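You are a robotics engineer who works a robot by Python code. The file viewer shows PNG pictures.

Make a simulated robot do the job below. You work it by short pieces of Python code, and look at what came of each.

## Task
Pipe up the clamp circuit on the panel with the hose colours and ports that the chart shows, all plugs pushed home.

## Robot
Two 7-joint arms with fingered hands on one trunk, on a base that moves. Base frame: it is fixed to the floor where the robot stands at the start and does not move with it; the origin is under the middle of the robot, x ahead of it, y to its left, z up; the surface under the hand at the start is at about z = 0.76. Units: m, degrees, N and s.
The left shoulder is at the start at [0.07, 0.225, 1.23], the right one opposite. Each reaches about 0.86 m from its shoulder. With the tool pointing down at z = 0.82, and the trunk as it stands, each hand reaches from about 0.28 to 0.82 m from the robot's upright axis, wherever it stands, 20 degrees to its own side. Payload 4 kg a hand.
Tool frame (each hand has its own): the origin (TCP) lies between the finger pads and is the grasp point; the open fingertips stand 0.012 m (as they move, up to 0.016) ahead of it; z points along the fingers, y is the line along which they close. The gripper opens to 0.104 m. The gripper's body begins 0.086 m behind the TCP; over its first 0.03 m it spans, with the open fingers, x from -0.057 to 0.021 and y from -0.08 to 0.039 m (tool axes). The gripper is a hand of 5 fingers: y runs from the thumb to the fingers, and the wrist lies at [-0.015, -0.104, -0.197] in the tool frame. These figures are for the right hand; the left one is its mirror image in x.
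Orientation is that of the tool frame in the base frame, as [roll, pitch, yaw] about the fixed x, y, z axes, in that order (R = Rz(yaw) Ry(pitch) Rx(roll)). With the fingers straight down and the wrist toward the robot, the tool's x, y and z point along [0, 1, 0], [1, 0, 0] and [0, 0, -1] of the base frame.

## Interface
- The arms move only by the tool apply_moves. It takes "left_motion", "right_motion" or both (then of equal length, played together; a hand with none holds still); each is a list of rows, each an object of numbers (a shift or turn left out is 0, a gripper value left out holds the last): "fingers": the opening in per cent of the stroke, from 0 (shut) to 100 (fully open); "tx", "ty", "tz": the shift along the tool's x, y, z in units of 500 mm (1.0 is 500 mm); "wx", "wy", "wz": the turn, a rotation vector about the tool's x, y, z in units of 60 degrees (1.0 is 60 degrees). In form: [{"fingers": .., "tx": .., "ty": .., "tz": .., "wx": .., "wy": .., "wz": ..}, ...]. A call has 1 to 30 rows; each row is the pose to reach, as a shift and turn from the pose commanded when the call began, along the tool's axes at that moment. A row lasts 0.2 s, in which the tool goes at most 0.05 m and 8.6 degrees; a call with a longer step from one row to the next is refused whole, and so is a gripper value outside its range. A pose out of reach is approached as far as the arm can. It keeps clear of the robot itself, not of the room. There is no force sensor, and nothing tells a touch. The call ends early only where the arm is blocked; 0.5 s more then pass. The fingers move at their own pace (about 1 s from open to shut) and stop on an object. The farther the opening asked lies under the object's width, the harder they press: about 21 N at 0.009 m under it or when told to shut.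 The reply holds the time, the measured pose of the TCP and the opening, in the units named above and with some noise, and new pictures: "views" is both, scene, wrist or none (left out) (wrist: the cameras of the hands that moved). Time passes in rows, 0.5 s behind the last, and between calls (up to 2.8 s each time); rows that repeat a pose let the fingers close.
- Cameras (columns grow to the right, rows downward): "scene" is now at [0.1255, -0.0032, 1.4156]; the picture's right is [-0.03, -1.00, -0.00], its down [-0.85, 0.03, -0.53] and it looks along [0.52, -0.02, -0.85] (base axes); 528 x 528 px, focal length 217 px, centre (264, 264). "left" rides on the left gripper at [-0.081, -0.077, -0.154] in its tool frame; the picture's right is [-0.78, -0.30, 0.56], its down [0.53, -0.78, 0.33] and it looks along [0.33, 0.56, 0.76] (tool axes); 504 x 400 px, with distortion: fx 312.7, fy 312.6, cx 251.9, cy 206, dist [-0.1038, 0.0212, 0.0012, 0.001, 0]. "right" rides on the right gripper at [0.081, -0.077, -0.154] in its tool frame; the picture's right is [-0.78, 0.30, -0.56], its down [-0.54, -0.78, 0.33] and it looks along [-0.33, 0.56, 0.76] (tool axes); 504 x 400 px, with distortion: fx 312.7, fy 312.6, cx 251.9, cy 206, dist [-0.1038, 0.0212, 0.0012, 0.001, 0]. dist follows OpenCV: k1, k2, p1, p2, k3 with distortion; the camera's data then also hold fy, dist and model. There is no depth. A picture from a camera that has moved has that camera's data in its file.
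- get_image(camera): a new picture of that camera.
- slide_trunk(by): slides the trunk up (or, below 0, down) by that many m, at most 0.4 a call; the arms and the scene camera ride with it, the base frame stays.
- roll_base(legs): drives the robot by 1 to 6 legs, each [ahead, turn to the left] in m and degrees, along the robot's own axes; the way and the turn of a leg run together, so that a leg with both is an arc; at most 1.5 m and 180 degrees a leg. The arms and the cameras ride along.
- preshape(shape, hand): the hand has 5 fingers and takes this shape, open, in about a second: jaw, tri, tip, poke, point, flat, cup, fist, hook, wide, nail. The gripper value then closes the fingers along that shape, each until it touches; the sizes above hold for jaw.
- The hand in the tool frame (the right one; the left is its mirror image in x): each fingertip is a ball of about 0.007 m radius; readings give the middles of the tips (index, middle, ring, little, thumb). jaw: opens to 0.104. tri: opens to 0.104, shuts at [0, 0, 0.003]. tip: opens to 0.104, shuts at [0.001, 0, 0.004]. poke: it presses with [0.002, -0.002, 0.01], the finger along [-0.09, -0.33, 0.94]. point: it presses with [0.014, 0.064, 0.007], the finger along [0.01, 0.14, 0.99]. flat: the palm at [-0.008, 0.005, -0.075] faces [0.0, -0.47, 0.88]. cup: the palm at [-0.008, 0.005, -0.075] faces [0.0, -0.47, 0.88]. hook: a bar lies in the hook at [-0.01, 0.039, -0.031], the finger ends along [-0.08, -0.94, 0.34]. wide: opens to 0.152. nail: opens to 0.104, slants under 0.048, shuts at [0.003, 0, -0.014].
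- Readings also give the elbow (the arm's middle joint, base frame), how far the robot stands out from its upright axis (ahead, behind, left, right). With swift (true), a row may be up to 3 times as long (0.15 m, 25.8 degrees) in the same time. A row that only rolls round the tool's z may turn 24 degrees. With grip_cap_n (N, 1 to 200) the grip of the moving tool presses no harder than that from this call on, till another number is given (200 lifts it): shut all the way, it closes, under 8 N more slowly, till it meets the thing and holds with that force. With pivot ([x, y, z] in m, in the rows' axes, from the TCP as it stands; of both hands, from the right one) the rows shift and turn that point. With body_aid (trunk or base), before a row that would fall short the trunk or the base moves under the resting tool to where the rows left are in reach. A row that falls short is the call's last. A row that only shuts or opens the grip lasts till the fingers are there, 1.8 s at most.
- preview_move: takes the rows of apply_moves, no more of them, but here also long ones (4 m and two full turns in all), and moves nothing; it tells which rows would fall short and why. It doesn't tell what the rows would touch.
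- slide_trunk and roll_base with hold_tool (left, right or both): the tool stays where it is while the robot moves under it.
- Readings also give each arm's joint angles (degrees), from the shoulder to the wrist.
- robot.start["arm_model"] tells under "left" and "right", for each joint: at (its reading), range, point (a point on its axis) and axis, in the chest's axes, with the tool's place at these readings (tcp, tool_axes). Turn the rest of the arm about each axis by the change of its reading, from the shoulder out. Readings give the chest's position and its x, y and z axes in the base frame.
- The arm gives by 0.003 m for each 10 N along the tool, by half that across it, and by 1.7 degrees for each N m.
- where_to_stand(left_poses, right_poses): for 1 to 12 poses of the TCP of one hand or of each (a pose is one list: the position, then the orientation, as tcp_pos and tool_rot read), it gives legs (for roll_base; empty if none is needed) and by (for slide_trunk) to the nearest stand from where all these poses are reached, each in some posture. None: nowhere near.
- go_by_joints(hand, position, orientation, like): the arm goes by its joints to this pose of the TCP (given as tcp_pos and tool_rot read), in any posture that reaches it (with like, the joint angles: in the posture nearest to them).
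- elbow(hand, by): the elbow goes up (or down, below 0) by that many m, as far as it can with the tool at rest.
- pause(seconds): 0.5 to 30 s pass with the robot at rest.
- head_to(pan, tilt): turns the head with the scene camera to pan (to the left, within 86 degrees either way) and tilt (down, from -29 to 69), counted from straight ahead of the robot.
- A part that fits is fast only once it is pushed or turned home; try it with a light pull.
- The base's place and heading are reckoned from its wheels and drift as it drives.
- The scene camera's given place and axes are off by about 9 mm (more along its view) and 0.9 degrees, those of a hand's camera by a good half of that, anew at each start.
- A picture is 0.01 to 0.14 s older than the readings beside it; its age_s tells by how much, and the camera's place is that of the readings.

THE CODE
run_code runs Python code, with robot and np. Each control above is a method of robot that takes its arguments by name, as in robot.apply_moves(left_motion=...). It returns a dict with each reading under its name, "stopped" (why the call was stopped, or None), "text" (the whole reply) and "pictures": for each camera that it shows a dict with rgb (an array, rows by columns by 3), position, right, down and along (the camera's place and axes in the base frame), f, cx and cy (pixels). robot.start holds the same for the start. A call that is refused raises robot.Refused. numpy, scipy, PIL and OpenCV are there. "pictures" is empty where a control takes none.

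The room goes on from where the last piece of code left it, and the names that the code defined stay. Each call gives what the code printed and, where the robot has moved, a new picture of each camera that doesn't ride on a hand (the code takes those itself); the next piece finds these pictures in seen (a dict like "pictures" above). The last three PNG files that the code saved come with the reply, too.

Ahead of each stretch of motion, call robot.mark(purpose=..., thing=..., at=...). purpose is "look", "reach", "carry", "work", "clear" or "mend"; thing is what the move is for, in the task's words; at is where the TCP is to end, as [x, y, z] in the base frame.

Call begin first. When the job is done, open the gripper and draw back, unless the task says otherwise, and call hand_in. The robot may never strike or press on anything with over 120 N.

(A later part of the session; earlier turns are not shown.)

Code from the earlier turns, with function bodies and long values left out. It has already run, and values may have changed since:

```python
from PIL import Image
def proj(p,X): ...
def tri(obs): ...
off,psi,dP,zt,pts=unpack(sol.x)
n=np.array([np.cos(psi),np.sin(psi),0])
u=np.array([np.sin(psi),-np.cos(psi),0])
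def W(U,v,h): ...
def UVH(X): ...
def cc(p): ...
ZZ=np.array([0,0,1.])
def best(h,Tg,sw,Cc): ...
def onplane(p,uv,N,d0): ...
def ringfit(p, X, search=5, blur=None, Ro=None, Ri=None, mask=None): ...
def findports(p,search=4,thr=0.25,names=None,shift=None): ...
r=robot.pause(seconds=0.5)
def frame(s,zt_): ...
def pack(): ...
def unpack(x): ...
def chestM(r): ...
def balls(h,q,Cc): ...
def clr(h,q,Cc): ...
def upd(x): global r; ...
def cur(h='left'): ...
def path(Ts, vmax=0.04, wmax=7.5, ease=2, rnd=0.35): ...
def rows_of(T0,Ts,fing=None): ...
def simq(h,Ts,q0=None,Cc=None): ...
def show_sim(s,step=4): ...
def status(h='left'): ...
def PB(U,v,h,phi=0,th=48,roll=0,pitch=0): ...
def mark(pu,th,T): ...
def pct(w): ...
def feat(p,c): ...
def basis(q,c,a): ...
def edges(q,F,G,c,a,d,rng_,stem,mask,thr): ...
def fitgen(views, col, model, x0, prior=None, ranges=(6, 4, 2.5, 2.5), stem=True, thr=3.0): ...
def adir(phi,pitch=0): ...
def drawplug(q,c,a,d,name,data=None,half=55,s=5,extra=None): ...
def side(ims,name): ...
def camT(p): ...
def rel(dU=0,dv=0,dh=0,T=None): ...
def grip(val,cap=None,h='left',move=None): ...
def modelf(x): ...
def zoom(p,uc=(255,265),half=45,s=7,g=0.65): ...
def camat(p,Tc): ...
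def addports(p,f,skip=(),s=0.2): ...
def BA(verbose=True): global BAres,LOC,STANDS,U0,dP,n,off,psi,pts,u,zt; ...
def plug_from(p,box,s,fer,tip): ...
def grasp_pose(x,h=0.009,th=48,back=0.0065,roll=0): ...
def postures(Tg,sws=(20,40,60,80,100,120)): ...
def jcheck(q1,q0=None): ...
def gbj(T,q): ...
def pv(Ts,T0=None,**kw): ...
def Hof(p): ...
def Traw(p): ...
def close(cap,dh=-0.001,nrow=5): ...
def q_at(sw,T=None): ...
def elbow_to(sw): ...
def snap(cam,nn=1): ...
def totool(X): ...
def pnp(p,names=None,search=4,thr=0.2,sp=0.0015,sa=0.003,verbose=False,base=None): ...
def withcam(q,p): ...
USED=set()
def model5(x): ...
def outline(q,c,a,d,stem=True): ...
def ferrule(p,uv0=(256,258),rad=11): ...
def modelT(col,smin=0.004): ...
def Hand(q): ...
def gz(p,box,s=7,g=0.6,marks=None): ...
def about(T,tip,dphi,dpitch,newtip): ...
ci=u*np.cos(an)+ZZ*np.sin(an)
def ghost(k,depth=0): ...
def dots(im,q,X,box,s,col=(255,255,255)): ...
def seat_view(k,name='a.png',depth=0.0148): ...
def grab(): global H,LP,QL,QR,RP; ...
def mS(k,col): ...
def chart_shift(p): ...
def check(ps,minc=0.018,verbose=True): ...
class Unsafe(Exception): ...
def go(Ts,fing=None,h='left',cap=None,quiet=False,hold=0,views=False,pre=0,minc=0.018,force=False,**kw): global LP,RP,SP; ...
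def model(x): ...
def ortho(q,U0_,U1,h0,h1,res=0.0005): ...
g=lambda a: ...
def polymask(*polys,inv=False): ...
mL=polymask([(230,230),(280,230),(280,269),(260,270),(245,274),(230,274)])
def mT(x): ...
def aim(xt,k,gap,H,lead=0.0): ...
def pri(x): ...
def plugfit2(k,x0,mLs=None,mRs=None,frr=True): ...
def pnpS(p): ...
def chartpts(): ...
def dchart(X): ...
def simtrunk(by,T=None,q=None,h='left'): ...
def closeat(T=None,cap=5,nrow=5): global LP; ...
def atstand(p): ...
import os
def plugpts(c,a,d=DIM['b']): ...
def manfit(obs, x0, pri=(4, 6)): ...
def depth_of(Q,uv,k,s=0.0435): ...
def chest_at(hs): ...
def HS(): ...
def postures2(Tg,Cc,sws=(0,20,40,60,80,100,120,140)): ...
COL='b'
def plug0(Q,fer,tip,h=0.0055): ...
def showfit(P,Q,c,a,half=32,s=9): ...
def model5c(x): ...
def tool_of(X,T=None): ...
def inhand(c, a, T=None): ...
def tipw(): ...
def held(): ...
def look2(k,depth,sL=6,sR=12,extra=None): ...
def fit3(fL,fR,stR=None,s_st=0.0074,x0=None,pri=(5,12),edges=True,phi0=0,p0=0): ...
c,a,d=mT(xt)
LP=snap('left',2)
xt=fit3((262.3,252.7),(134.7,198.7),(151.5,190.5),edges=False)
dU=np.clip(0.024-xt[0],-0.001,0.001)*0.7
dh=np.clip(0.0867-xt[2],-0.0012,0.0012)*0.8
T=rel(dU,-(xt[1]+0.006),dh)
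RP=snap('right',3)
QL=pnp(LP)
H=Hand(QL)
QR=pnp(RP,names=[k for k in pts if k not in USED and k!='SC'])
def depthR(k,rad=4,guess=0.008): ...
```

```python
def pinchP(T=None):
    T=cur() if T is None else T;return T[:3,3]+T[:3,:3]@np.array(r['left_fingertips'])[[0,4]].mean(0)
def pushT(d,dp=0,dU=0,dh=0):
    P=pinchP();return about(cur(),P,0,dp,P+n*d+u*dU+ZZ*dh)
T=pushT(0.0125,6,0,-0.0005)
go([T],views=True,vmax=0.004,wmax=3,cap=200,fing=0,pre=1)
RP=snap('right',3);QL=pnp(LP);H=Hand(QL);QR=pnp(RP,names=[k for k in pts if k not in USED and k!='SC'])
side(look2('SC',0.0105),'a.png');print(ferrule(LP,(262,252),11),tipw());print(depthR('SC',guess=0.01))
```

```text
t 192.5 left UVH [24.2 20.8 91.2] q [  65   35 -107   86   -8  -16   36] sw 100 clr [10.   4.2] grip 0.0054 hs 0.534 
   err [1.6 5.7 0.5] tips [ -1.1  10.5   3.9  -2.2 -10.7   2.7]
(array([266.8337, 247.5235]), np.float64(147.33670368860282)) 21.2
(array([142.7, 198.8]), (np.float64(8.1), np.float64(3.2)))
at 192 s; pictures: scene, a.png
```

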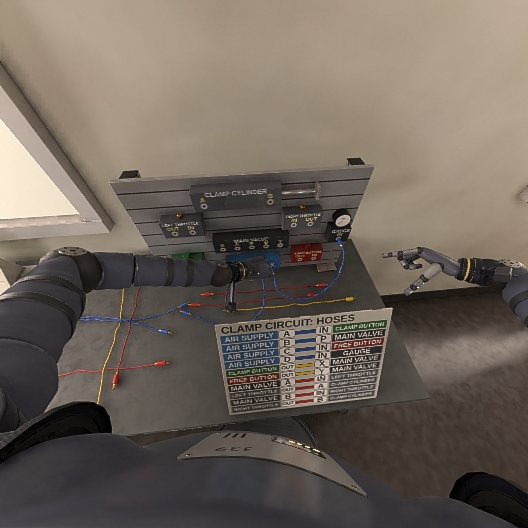

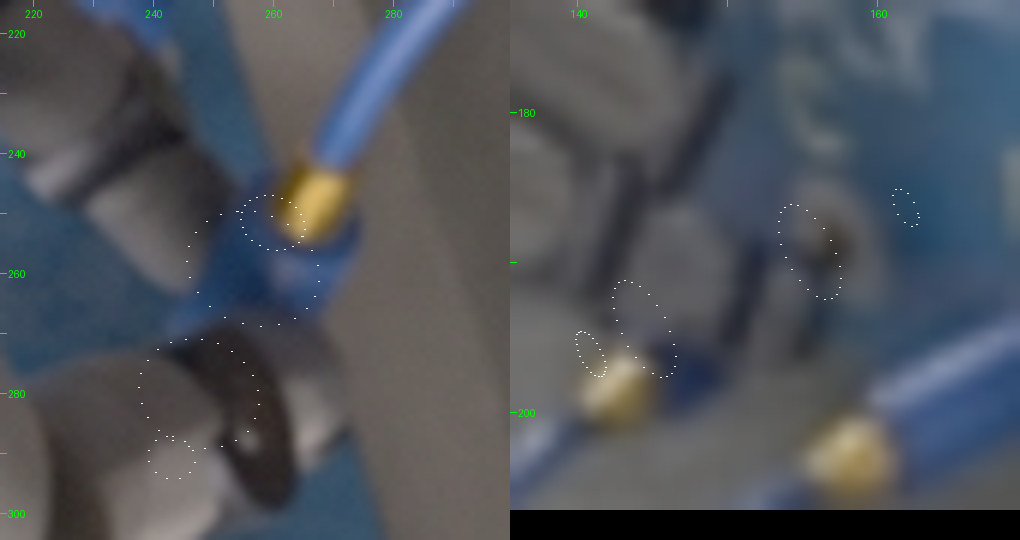

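```python
X,e=tri([(QL,(266.8,248)),(QR,(142.7,198.5))]);print(np.round(UVH(X)*1000,1),e)
print('pinch',np.round(UVH(pinchP(H))*1000,1),'hand',np.round(UVH(H[:3,3])*1000,1))
tp=np.array(r['left_fingertips']);print(np.round(UVH(H[:3,3]+tp@H[:3,:3].T)*1000,1))
z=H[:3,2];print('th',np.degrees(np.arctan2(z@n,-z[2])))
gz(RP,(120,150,185,215),s=12).save('a.png');os.remove('t.png')
```

```text
[26.4 35.4 81.8] [np.float64(0.00021781871094013686), np.float64(0.00021781871094021034)]
pinch [25.6 19.8 86.9] hand [25.4 20.7 90.4]
[[ 36.2  19.6  87.7]
 [ 17.6  51.5 140.5]
 [ 14.9  42.9 155.3]
 [ 11.7  37.2 168.2]
 [ 15.   20.1  86.1]]
th 40.29361017691198
at 192 s; pictures: a.png
```

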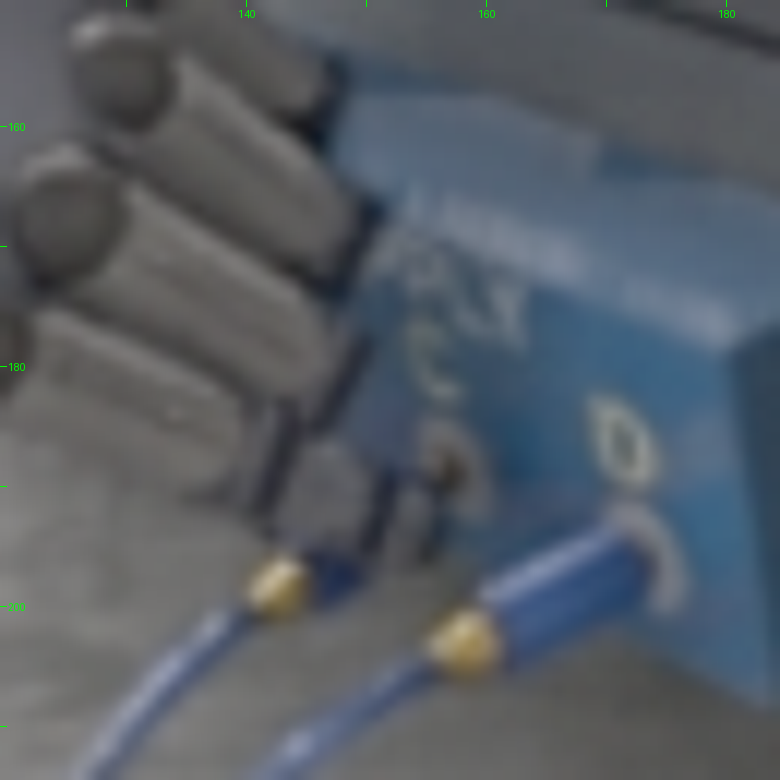

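```python
T=pushT(0.001,5,-0.0013,0.003)
go([T],views=True,vmax=0.004,wmax=5,fing=0)
RP=snap('right',3);QL=pnp(LP);H=Hand(QL);QR=pnp(RP,names=[k for k in pts if k not in USED and k!='SC'])
side(look2('SC',0.0105),'a.png');fl=ferrule(LP,(265,250),11);fr=depthR('SC',guess=0.01);print(fl,tipw(),fr)
X,e=tri([(QL,fl[0]),(QR,fr[0])]);print(np.round(UVH(X)*1000,1),e);print('pinch',np.round(UVH(pinchP(H))*1000,1))
```

```text
t 193.3 left UVH [22.3 21.6 93.6] q [  60   36 -102   87  -16  -19   35] sw 96 clr [9.2 5. ] grip 0.0054 hs 0.534 
   err [-0.6  1.5 -0.5] tips [ -0.4   8.9   4.2  -4.2 -10.4   2.2]
(array([264.4515, 247.7762]), np.float64(118.26827707106018)) 19.3 (array([142.1, 197.3]), (np.float64(8.3), np.float64(1.53)))
[25.1 35.2 84.5] [np.float64(0.00021732013091489423), np.float64(0.00021732013091474198)]
pinch [24.  19.3 89.2]
at 193 s; pictures: scene, a.png
```

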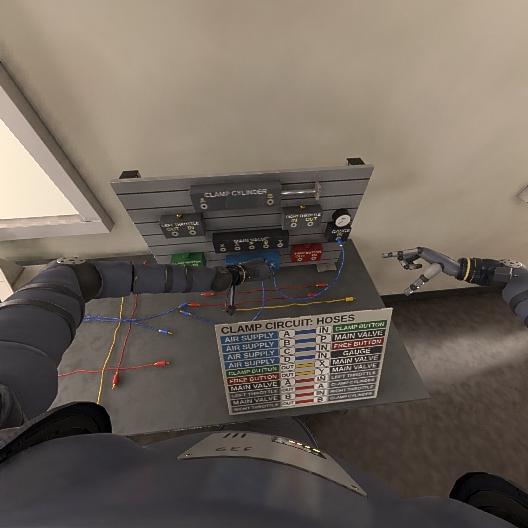

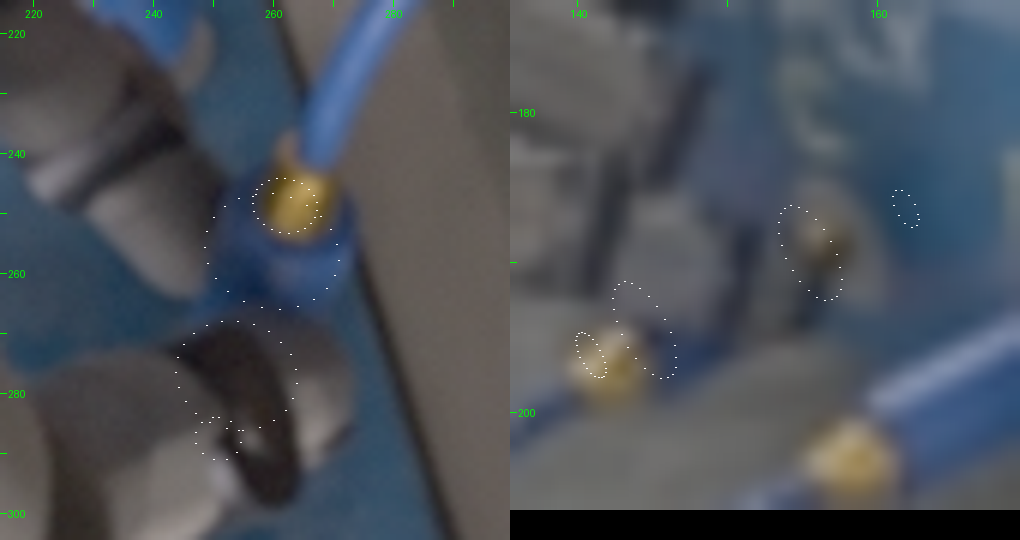

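```python
mark('mend','blue plug in AIR SUPPLY C, grip it lower',rel(0,0.003,-0.005))
go([rel(0,0.008,-0.002)],vmax=0.004,cap=4,fing=0)
print(tipw())
go([rel(0,0.0015,-0.0035)],views=True,vmax=0.002,fing=pct(0.016),pre=1)
RP=snap('right',3);QL=pnp(LP);H=Hand(QL);QR=pnp(RP,names=[k for k in pts if k not in USED and k!='SC'])
side(look2('SC',0.006),'a.png');fl=ferrule(LP,(262,252),13);fr=depthR('SC',guess=0.006,rad=5);print(fl,tipw(),fr)
X,e=tri([(QL,fl[0]),(QR,fr[0])]);print(np.round(UVH(X)*1000,1),e);print('pinch',np.round(UVH(pinchP(H))*1000,1))
```

```text
t 194.5 left UVH [23.9 18.5 95.8] q [  59   36 -101   88  -17  -20   35] sw 95 clr [9. 5.] grip 0.0051 hs 0.534 
   err [  1.6 -11.1   4.2] tips [-1.9  6.7  3.4  3.3 -4.4  0.8]
11.1
t 196.5 left UVH [20.3 21.6 87.2] q [  58   36 -100   87  -17  -20   35] sw 94 clr [8.9 5.2] grip 0.0166 hs 0.534 
   err [-3.6  1.6 -5.1] tips [  0.4  14.9   3.6   0.4 -16.6   3.1]
(array([254.6032, 251.0714]), np.float64(108.52493062356737)) 31.5 None
Traceback (most recent call last):
  File "code124", line 8, in <module>
    X,e=tri([(QL,fl[0]),(QR,fr[0])]);print(np.round(UVH(X)*1000,1),e);print('pinch',np.round(UVH(pinchP(H))*1000,1))
                            ~~^^^
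TypeError: 'NoneType' object is not subscriptable
at 197 s; pictures: scene, a.png
```

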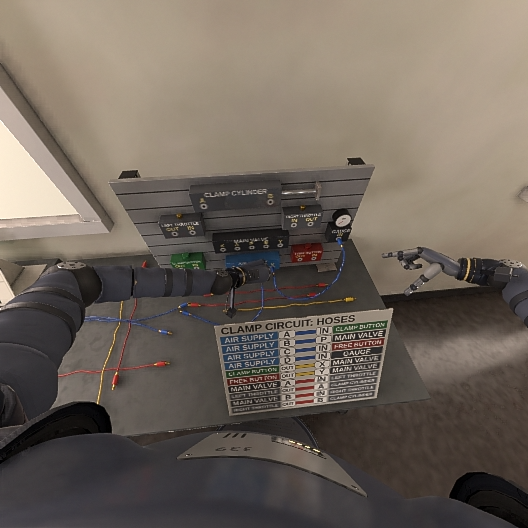

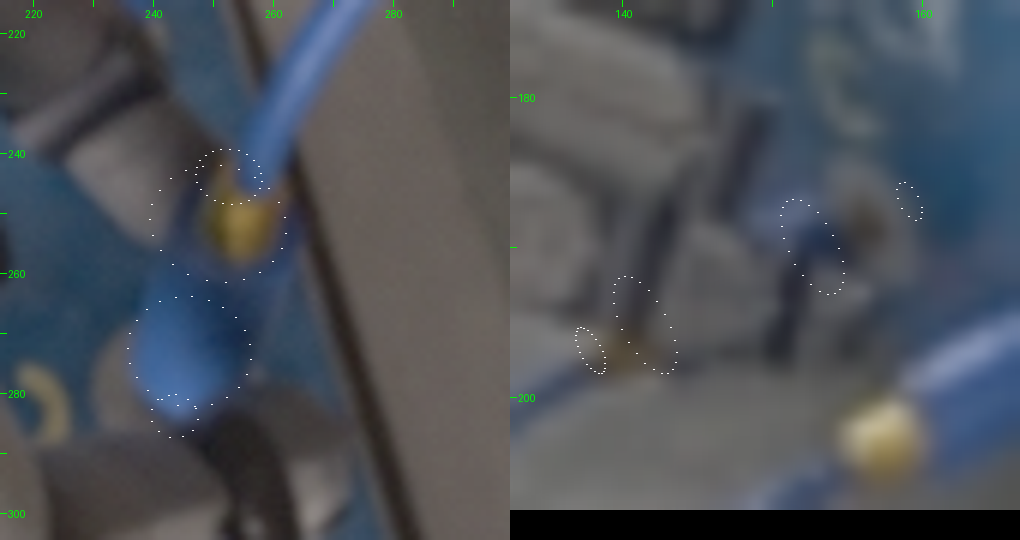

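```python
X,e=tri([(QL,fl[0]),(QR,(140.2,197.3))]);print(np.round(UVH(X)*1000,1),e);print('pinch',np.round(UVH(pinchP(H))*1000,1),'hand',np.round(UVH(H[:3,3])*1000,1),list(QL.get('f_',[])))
xt=fit3(tuple(fl[0]),(140.2,197.3),(156,188.5),s_st=0.008)
c,a,d=mT(xt);side(look2('SC',0.006,extra=plugpts(c,a)),'a.png');print(inhand(c,a,H))
```

```text
[22.8 35.9 84.3] [np.float64(0.00099938628184733), np.float64(0.0009993862818474413)]
pinch [22.1 18.3 85.7] hand [22.7 21.  87.8] ['SB', 'FO', 'FI']
ferrule [22.8 35.9 84.3] [1. 1.]
points [22.2 -7.8 85.7] [0.6 1.3] [ 0.9 -0.7 -0.  -2.1  0.1  0.   0.1  0.1]
edges  [23.6 -7.2 86.7] [-1.   2.4] [ 0.6 -1.8 -0.6 -2.   0.1 -0.3 -0.2  0.2]
[-1.5  1.  -0.1]
at 197 s; pictures: a.png
```

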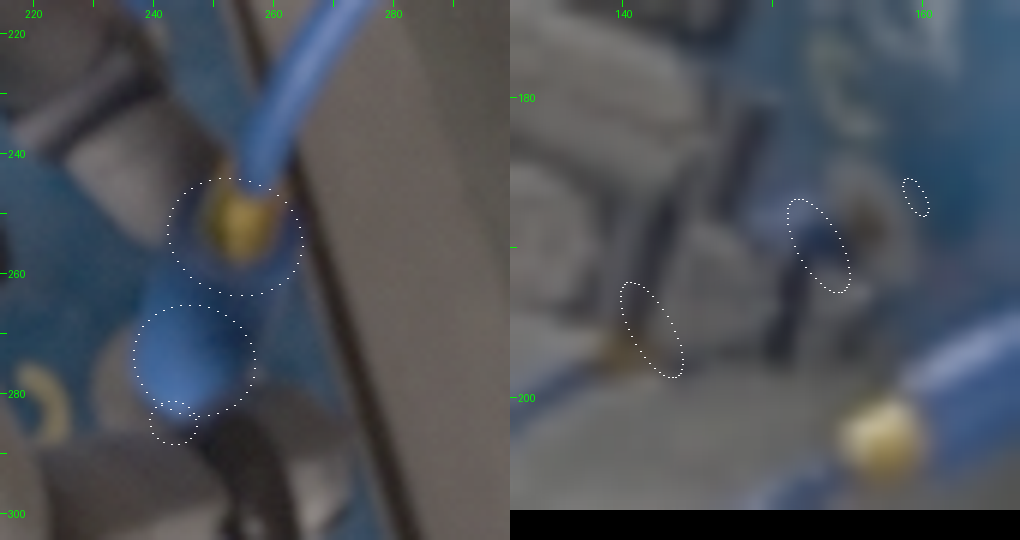

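```python
T=rel(0.001,0.0035,-0.0007)
mark('work','push blue plug home in AIR SUPPLY C',rel(0,-0.004,0))
closeat(T,cap=5,nrow=4);print(tipw(),ferrule(LP,(256,255),12))
if held():
    go([rel(0,-0.0125,-0.002)],views=True,vmax=0.005,cap=200,fing=0,pre=1)
def meas(k,guess=0.01,fl0=(258,254),show=True):
    global RP,QL,H,QR
    RP=snap('right',3);QL=pnp(LP);H=Hand(QL);QR=pnp(RP,names=[j for j in pts if j not in USED and j!=k])
    fl=ferrule(LP,fl0,12);fr=depthR(k,guess=guess,rad=4);print('fl',None if fl is None else fl[0].round(1),'tipw',tipw(),'fr',fr,'pinch',np.round(UVH(pinchP(H))*1000,1),list(QL.get('f_',[])))
    if fl is not None and fr is not None:
        X,e=tri([(QL,fl[0]),(QR,fr[0])]);print('ferrule',np.round(UVH(X)*1000,1),np.round(e[0]*1000,1))
    if show: side(look2(k,guess),'a.png')
meas('SC',0.0105)
```

```text
t 197.8 left UVH [23.  25.2 85.5] q [  58   36 -100   88  -18  -21   35] sw 94 clr [8.5 5.6] grip 0.007 hs 0.534 
tips [  0.2  10.6   4.1  -0.3 -11.7   2.8]
22.3 (array([251.0518, 257.8236]), np.float64(89.20995510159949))
t 199.3 left UVH [24.6 22.5 84.3] q [  58   36 -100   86  -17  -19   35] sw 94 clr [8.9 5.1] grip 0.006 hs 0.533 
   err [1.7 9.9 0.8] tips [ -1.6   8.4   3.5  -2.3 -11.1   2.9]
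fl [252.2 254.6] tipw 19.5 fr None pinch [24.1 21.9 81.6] ['SB', 'FO', 'FI']
at 199 s; pictures: scene, a.png
```

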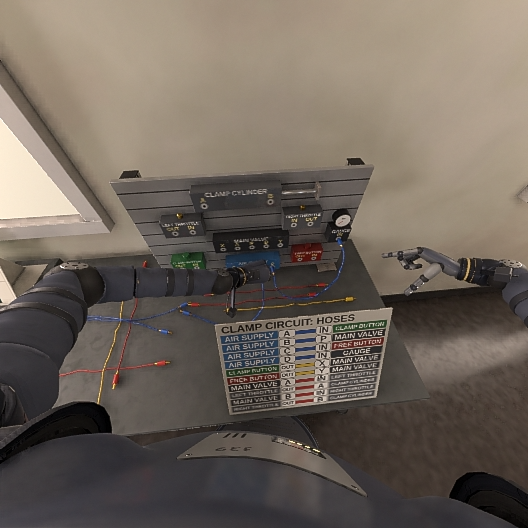

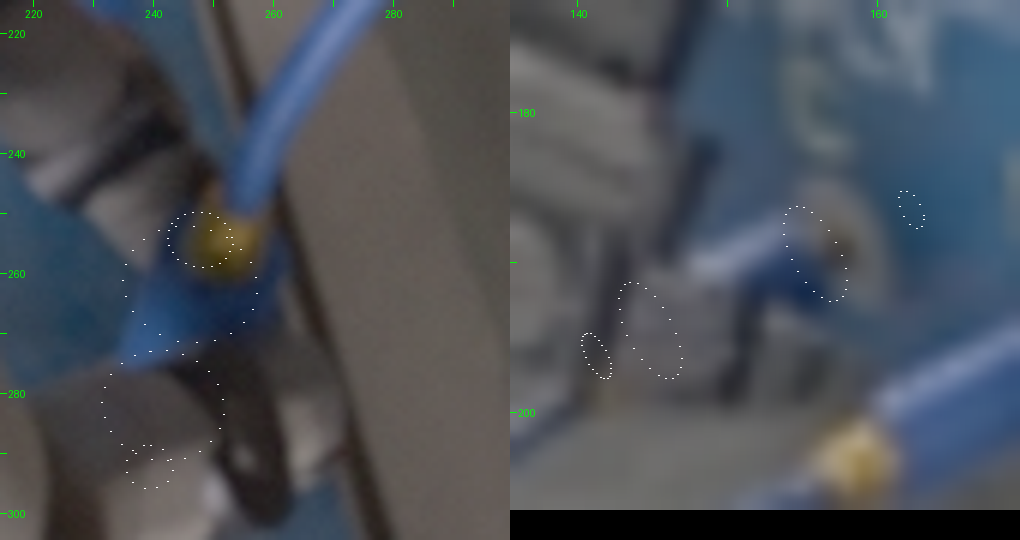

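```python
RP=snap('right',6);QR=pnp(RP,names=[j for j in pts if j not in USED and j!='SC'])
b2=(135,178,182,212)
ims=[]
for dd in (0.0085,0.0105):
    ims.append(dots(gz(RP,b2,s=18,g=0.55),QR,np.vstack([ghost('SC',dd)[:len(ci)*2],ghost('SD',dd)[:len(ci)*2]]),b2,18))
os.remove('t.png');side(ims,'a.png')
print(depthR('SD',guess=0.0105))
print(r['text'][:1500])
```

```text
(array([158.4, 203.3]), (np.float64(10.4), np.float64(0.24)))
time: 199.3
left_tcp_pos: [0.5539, -0.3984, 0.846]
left_tool_rot: [173.5, -45.7, -8.8]
left_grip_width: 0.006
left_shape: tip
left_fingertips: [[-0.0016, 0.0084, 0.0035], [0.0075, -0.0018, -0.0578], [0.0253, -0.0055, -0.0654], [0.0371, -0.0059, -0.0698], [-0.0023, -0.0111, 0.0029]]
left_joint angles: [57.9, 35.6, -100.2, 85.9, -17.0, -18.9, 35.0]
left_elbow: [0.4091, 0.0082, 1.1424]
right_tcp_pos: [0.3402, -0.7462, 0.9894]
right_tool_rot: [151.0, -41.2, 119.9]
right_grip_width: 0.1039
right_shape: tip
right_fingertips: [[0.0017, 0.0582, 0.0026], [-0.009, -0.004, -0.0483], [-0.0256, -0.0069, -0.0554], [-0.0355, -0.009, -0.061], [-0.0003, -0.0598, 0.0024]]
right_joint angles: [40.3, 54.0, -45.6, 58.6, 141.9, -70.7, -53.9]
right_elbow: [-0.033, -0.7652, 1.1445]
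left joints allow a turn about the tool's z of: [40.0, -130.0]
trunk travel left (down, up): [-0.79, 0.15]
robot x, y, heading: [-0.0336, -0.2396, -23.5]
stands out: [0.618, 0.27, 0.474, 0.577]
chest position: [-0.035, -0.2365, 1.295]
chest axes: [[0.9154, -0.4024, 0.0024], [0.4024, 0.9154, 0.0003], [-0.0023, 0.0007, 1.0]]
head pan, tilt: [8.0, 49.9]
at 199 s; pictures: a.png
```

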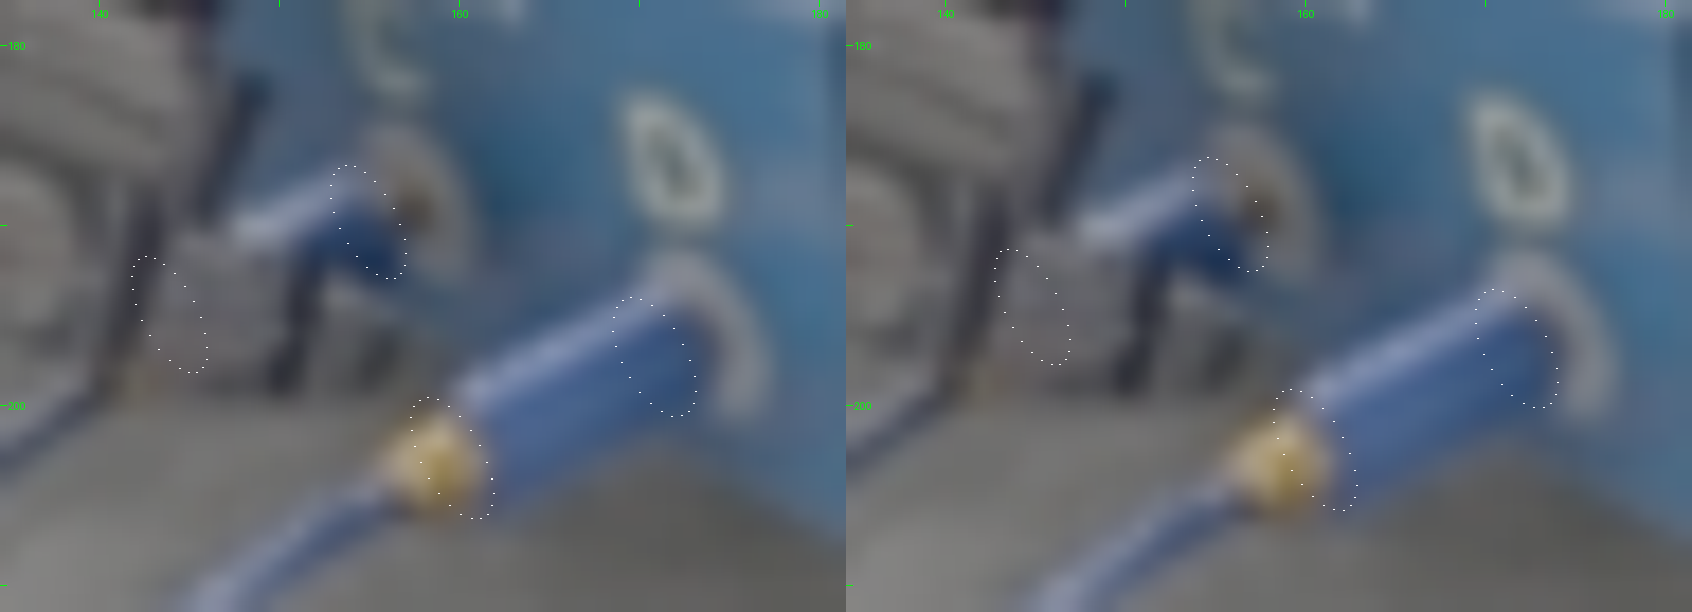

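```python
go([rel(0,0.0,0.004)],views=True,vmax=0.0012,fing=0,ease=0)
meas('SC',0.0125,fl0=(252,255))
```

```text
t 200.6 left UVH [24.4 21.9 87.8] q [  59   36 -101   86  -16  -19   35] sw 95 clr [9.2 4.9] grip 0.006 hs 0.533 
   err [-0.2 -0.7 -0.5] tips [ -1.6   8.4   3.5  -2.3 -11.1   2.9]
fl [251.1 255.8] tipw 19.5 fr None pinch [24.5 19.7 84.2] ['SB', 'FO', 'FI']
at 201 s; pictures: scene, a.png
```

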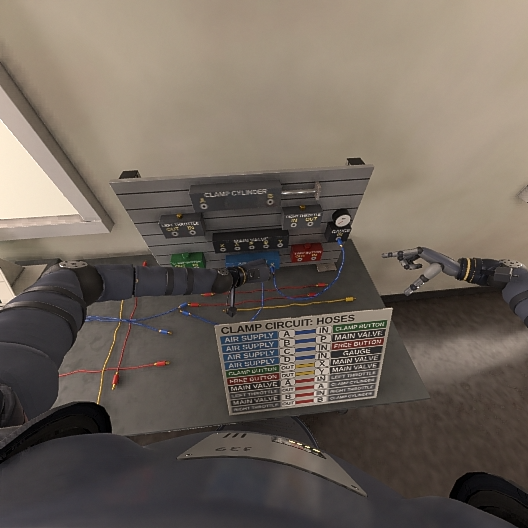

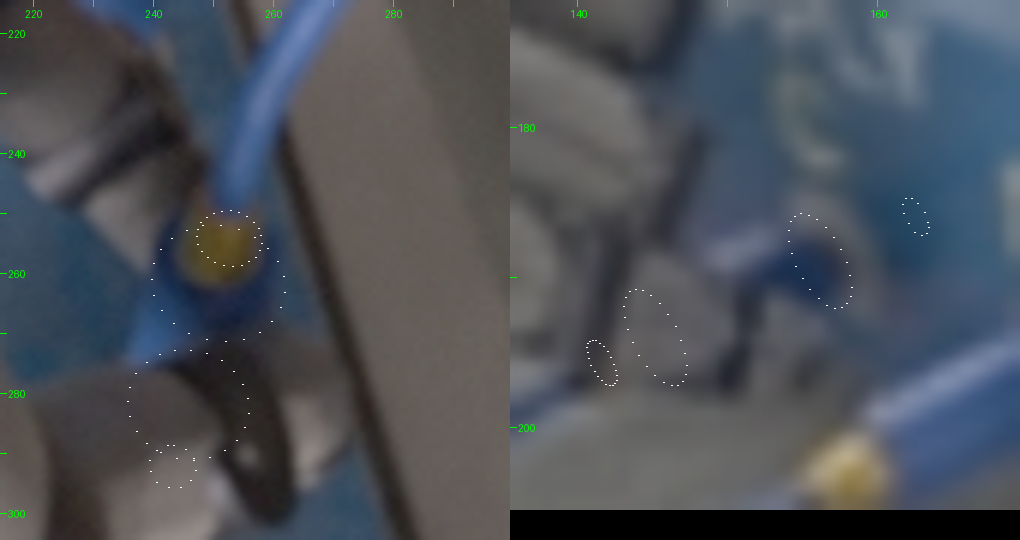

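```python
def cmp(k,ref,dds=(0.0105,0.0125),name='a.png'):
    global RP,QR
    RP=snap('right',8);QR=pnp(RP,names=[j for j in pts if j not in USED and j!=k])
    c=proj(QR,pts[k]-n*0.015);b2=(int(c[0])-20,int(c[1])-15,int(c[0])+27,int(c[1])+21);ims=[]
    for dd in dds:
        ims.append(dots(gz(RP,b2,s=18,g=0.5),QR,np.vstack([ghost(k,dd)[:len(ci)*2],ghost(ref,dd)[:len(ci)*2]]),b2,18))
    os.remove('t.png');side(ims,name)
cmp('SC','SD')
```

```text
at 201 s; pictures: a.png
```

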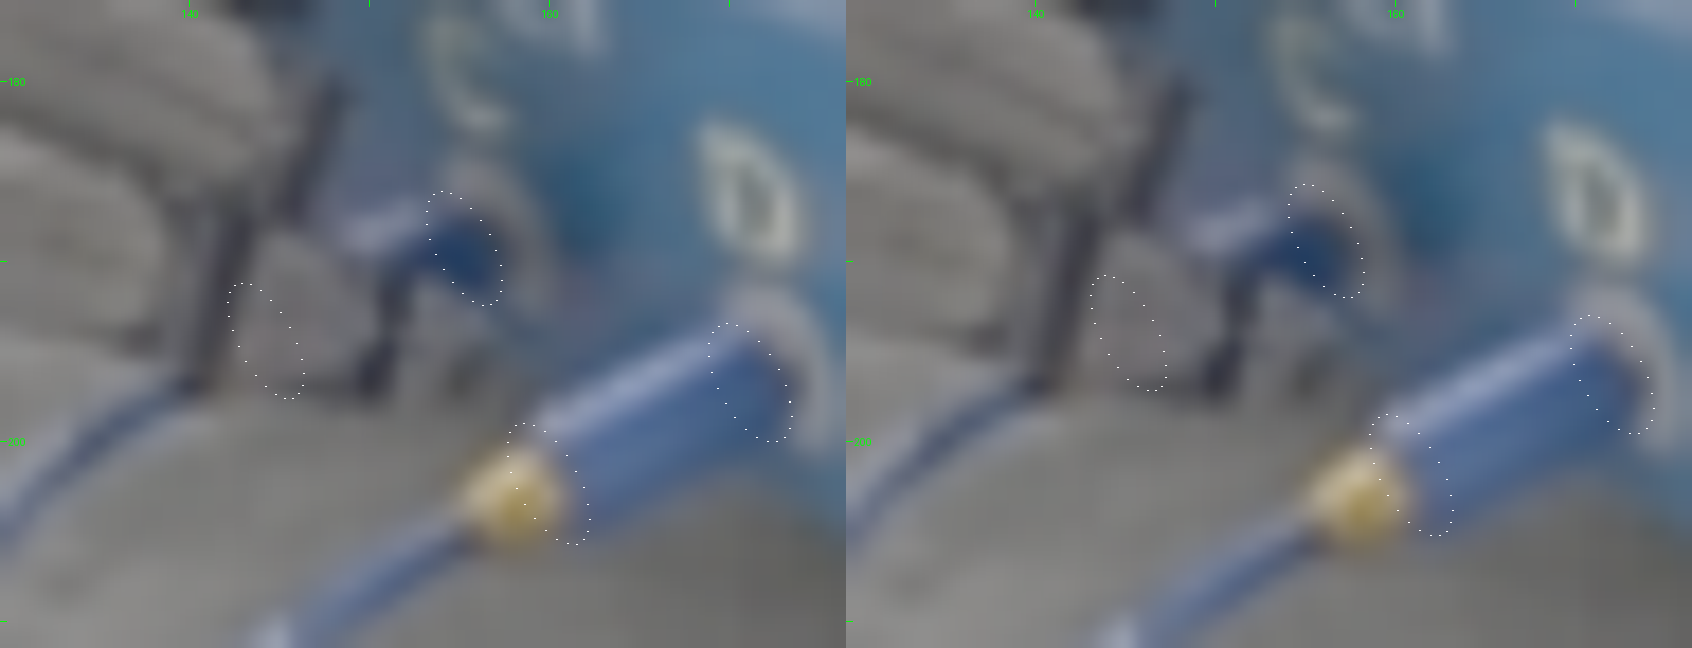

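```python
mark('work','light pull on the blue plug in AIR SUPPLY C',rel(0,0.004,0))
go([rel(0,0.013,0.001)],views=True,vmax=0.005,cap=6,fing=0)
meas('SC',0.0125,fl0=(252,257),show=False)
i1=look2('SC',0.0125)[0];i1.save('b.png');cmp('SC','SD')
```

```text
t 202.0 left UVH [22.8 23.9 88.4] q [  58   36 -100   88  -17  -21   34] sw 94 clr [8.8 5.3] grip 0.0048 hs 0.534 
   err [ -1.6 -11.   -0.4] tips [ -1.5  10.2   4.1   0.7 -12.8   2.8]
fl [249.8 259.6] tipw 23.0 fr None pinch [22.9 21.6 85.7] ['SB', 'FO', 'FI']
at 202 s; pictures: scene, b.png, a.png
```

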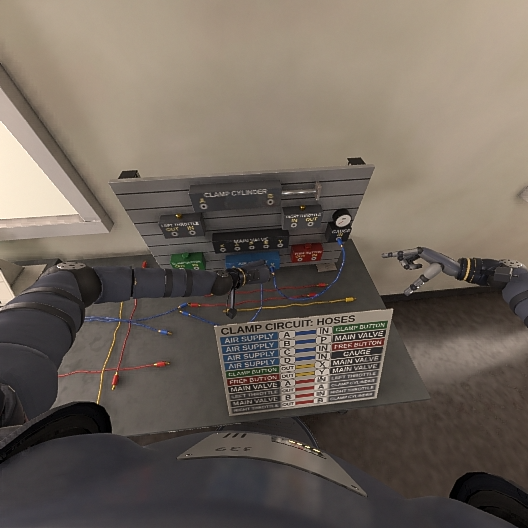

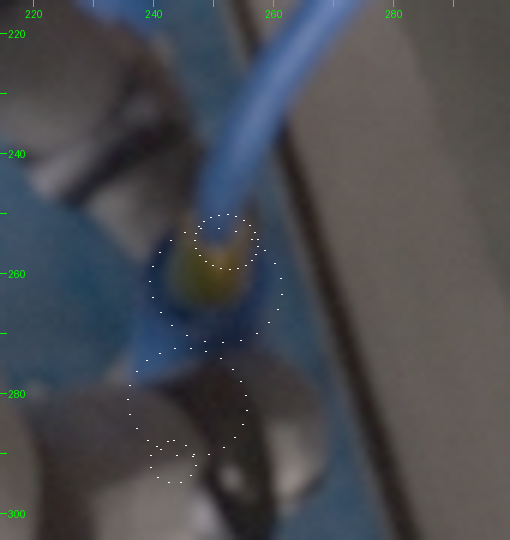

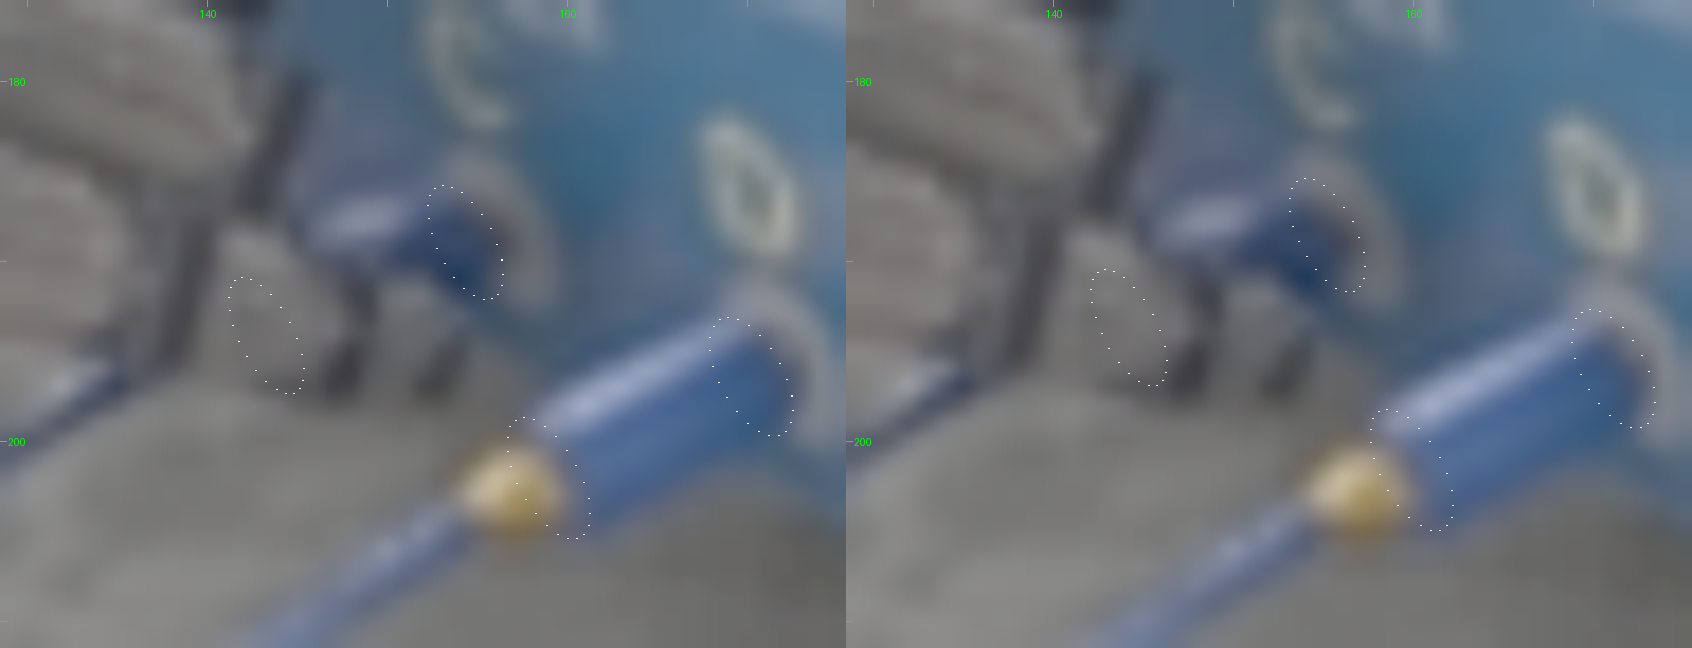

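```python
USED.add('SC')
SP=snap('scene',4);QS=cc(SP)
gz(SP,(150,270,290,345),s=9).save('a.png');gz(RP,(20,180,140,280),s=9).save('b.png');os.remove('t.png')
```

```text
at 202 s; pictures: a.png, b.png
```

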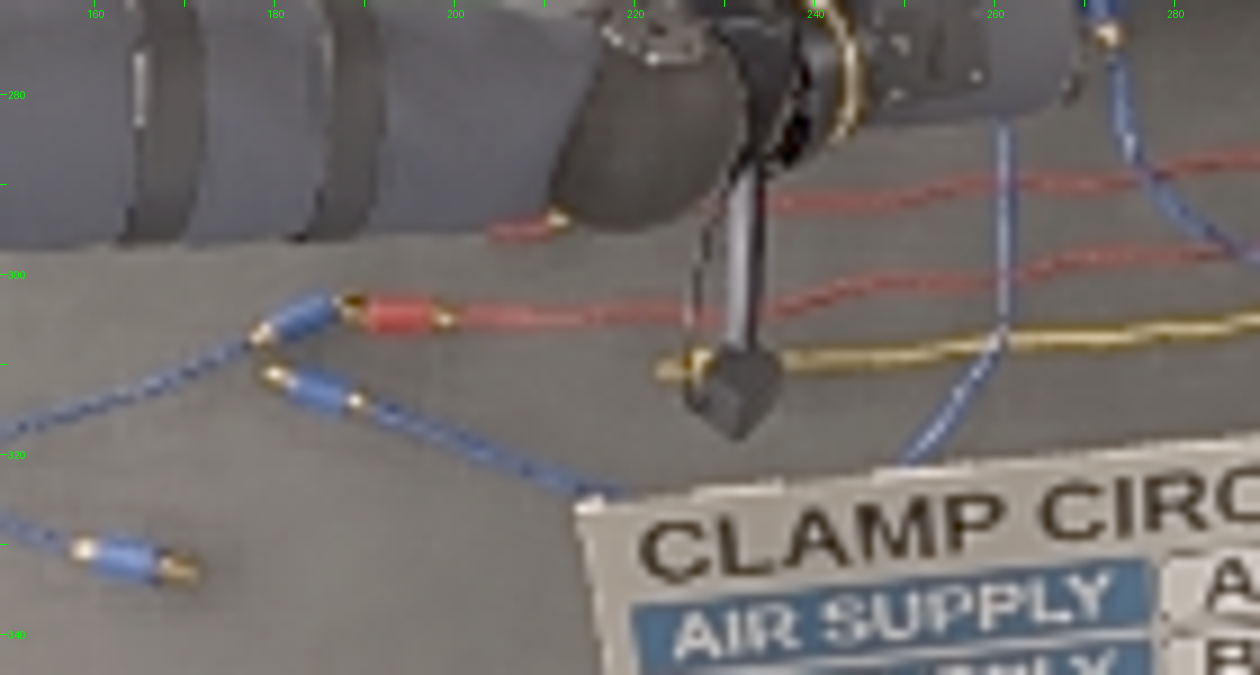

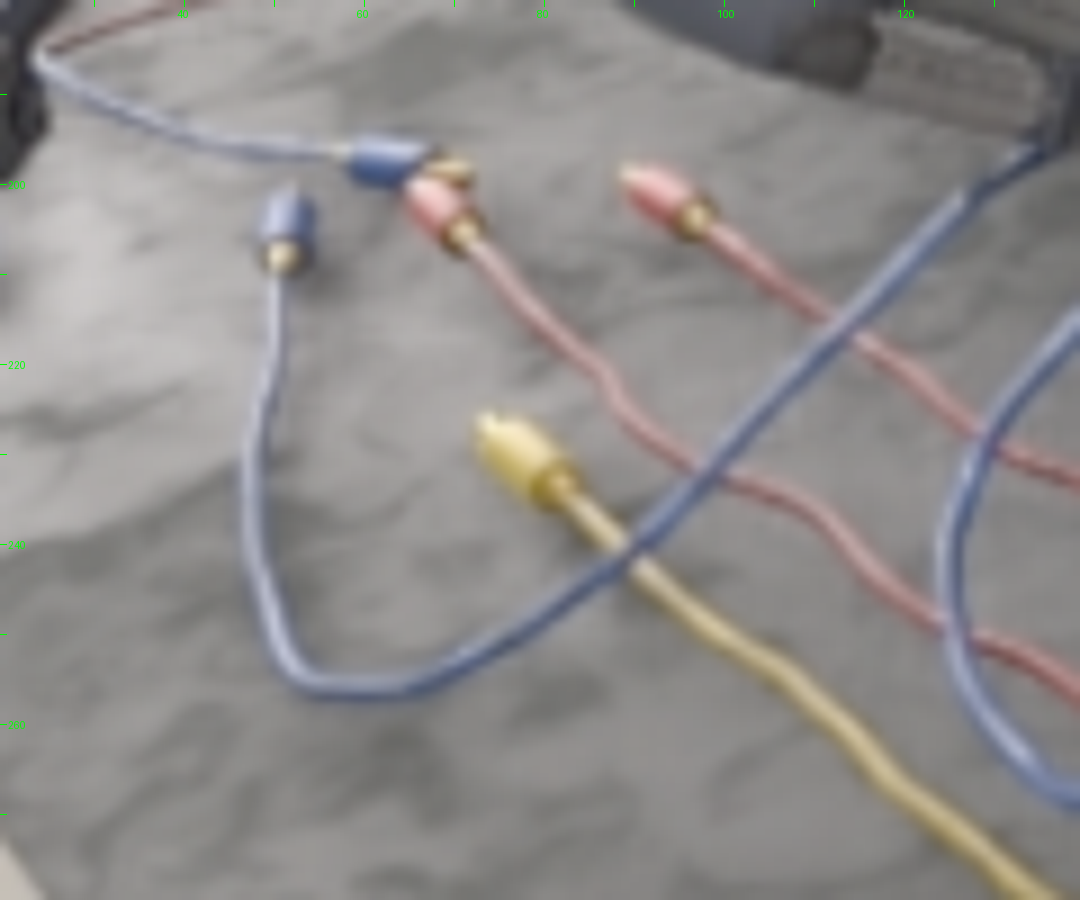

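```python
x0,L=plug0(QS,(189,314),(178.5,310.7),0.005);print(x0,L)
X,e=tri([(QS,(189,314)),(QR,(51,208))]);print(np.round(UVH(X)*1000,1),e)
COL='b';res=fitgen([(QS,None,None),(QR,None,None)],COL,model,x0,stem=False,ranges=(3,2,1.5,1.5));xP=res[0];print(xP)
c,a,d=model(xP);side([showfit(SP,QS,c,a,half=16,s=14),showfit(RP,QR,c,a,half=16,s=14)],'a.png')
for nm,p_ in [('b2R',(-0.276,0.084)),('r2L',(-0.237,0.086))]:
    dd=W(*p_,0.005)-c;print(nm,round(dd@a*1000),round(dd@np.cross(a,ZZ)*1000))
Tg=grasp_pose(xP,h=0.0055,back=0.0055)
way=[rel(-0.005,0.02,0.025),PB(-0.12,0.06,0.125,5,48,8),PB(-0.25,0.08,0.10,35,48,0),rel(0.003,0.002,0.045,Tg)]
ps=path([cur()]+way+[Tg],vmax=0.045,wmax=8.3);s=simq('left',ps);show_sim(s,2)
```

```text
[-0.2622  0.1167 66.6078] 0.04371312446959946
[-246.2  124.1    5.8] [np.float64(0.0001763930051173611), np.float64(0.0001763930051172709)]
[-0.2576  0.1185 75.0905]
b2R 27 29
r2L -12 37
   0 [  59   38 -101   92  -16  -23   34] True [8.2 6.2] sw 94
   2 [ 55  50 -97 103 -22 -25  36] True [6.9 8.6] sw 96
   4 [ 46  61 -91 109 -31 -28  44] True [ 9.3 10.4] sw 100
   6 [ 42  65 -91 112 -27 -43  45] True [ 9.9 11.9] sw 103
   8 [ 39  64 -91 113 -22 -58  47] True [ 8.9 12.9] sw 102
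   10 [ 36  56 -88 110 -18 -76  52] True [ 6.2 13.7] sw 93
   12 [ 33  47 -85 103 -13 -89  57] True [ 3.8 14. ] sw 83
   14 [ 31  42 -85  94 -14 -88  62] True [ 5.5 13.8] sw 82
at 202 s; pictures: a.png
```

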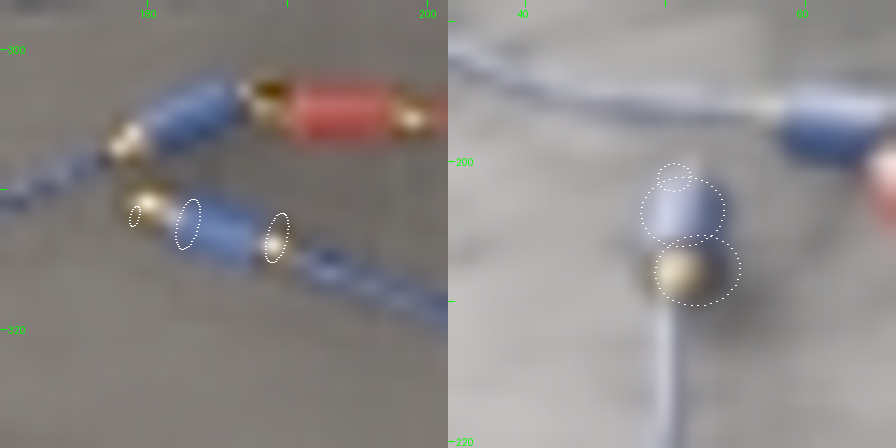

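```python
xP=np.array([-0.2615,0.1175,66.5]);Tg=grasp_pose(xP,h=0.0055,back=0.0055)
mark('clear','blue plug in AIR SUPPLY C',rel(-0.005,0.02,0.025))
grip(pct(0.024),cap=5)
way=[rel(-0.003,0.02,0.028),PB(-0.12,0.065,0.13,5,48,5),PB(-0.24,0.09,0.10,35,48,0),rel(0.002,0.001,0.04,Tg)]
mark('reach','second blue hose, other plug',Tg)
go(way,views=True,vmax=0.04,wmax=8.3)
LP=snap('left',3);QL=cc(LP);RP=snap('right',2);QR=pnp(RP);print(depthR('SC',guess=0.0105),depthR('SD',guess=0.0105))
res=fitgen([(QL,None,None)],COL,model,xP);x=res[0];print(x);c,a,d=model(x);i1=showfit(LP,QL,c,a)
res=fitgen([(QL,None,None)],COL,model5c,np.r_[x,0.005,0],prior=lambda x:np.r_[(x[3]-0.0055)/0.002,x[4]/4]);print(res[0])
side([i1,Image.fromarray(g(LP['rgb']))],'a.png')
```

```text
t 203.5 left UVH [22.7 25.8 88.9] q [  58   36 -100   88  -17  -21   34] sw 94 clr [8.5 5.6] grip 0.0246 hs 0.534 
[-0.0001, 0.0203, 0.0036] [0.0005, -0.02, 0.0029]
t 206.8 left UVH [-253.9  120.3   46.3] q [ 36  49 -91 105 -15 -86  59] sw 90 clr [ 4.6 14.8] grip 0.024 hs 0.535 
   err [ 0.6 -0.4  0.8] tips [  0.   18.9   4.1   0.5 -20.    2.9]
(array([140.6, 194.6]), (np.float64(9.1), np.float64(0.86))) (array([157.2, 203.2]), (np.float64(10.4), np.float64(0.04)))
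[-0.2624  0.1143 66.121 ]
[-0.2579  0.1183 67.957   0.007   3.5146]
at 207 s; pictures: scene, a.png
```

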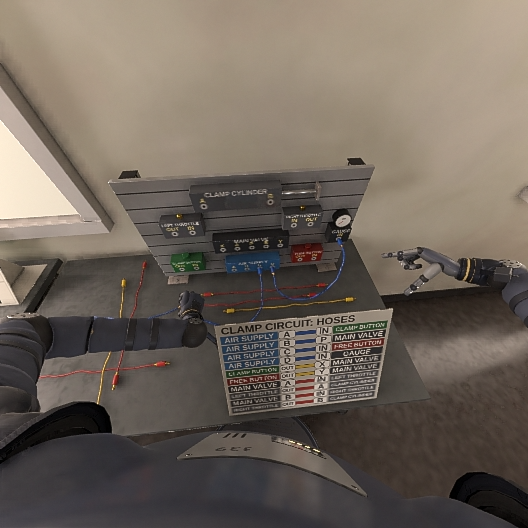

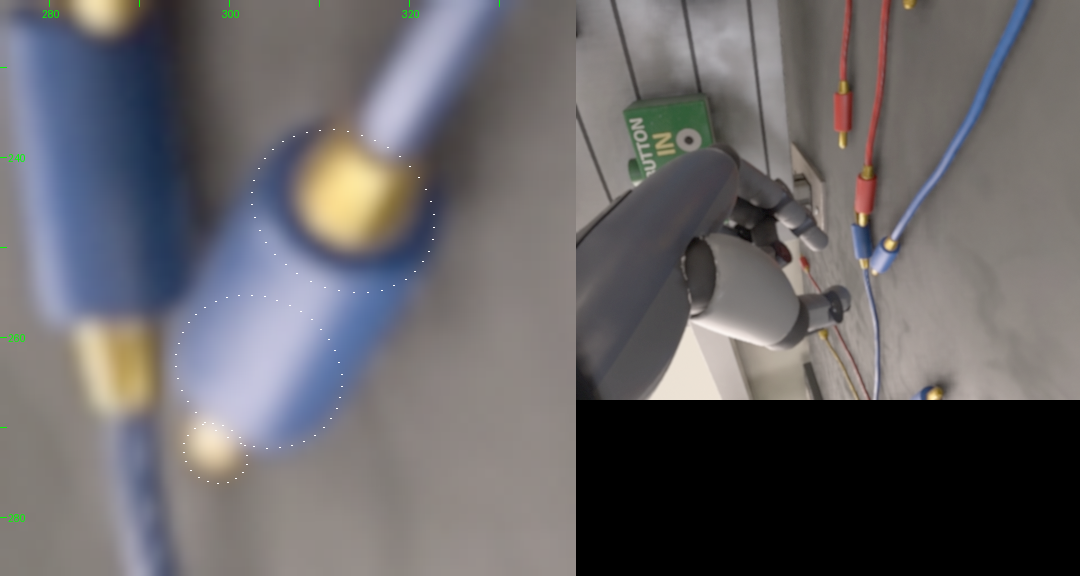

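```python
X,e=tri([(QL,(313.3,244)),(QS,(189,314))]);print(np.round(UVH(X)*1000,1),e)
xP=np.array([-0.2608,0.1168,66.5]);Tg=grasp_pose(xP,h=0.0052,back=0.0052)
go([rel(0,0,0.018,Tg),Tg],views=True,vmax=0.015)
LP=snap('left',3);QL=cc(LP)
c0,a0,d=model(xP);i1=showfit(LP,QL,c0,a0,half=40,s=8);print(inhand(c0,a0),ferrule(LP,(256,260),13))
RP=snap('right',3);QR=pnp(RP);i2=showfit(RP,QR,c0,a0,half=20,s=16)
side([i1,i2],'a.png')
```

```text
[-245.4  124.8    7.8] [np.float64(0.00024956417457954247), np.float64(0.00024956417457952024)]
t 208.2 left UVH [-255.5  119.1    7.6] q [ 35  46 -93  97 -16 -82  63] sw 91 clr [ 6.2 14.5] grip 0.024 hs 0.533 
   err [0.5 0.2 2.4] tips [  0.   18.9   4.1   1.6 -21.3   2.6]
[ 2.7  1.2 -1. ] (array([253.7017, 258.1831]), np.float64(121.69770521068563))
at 208 s; pictures: scene, a.png
```

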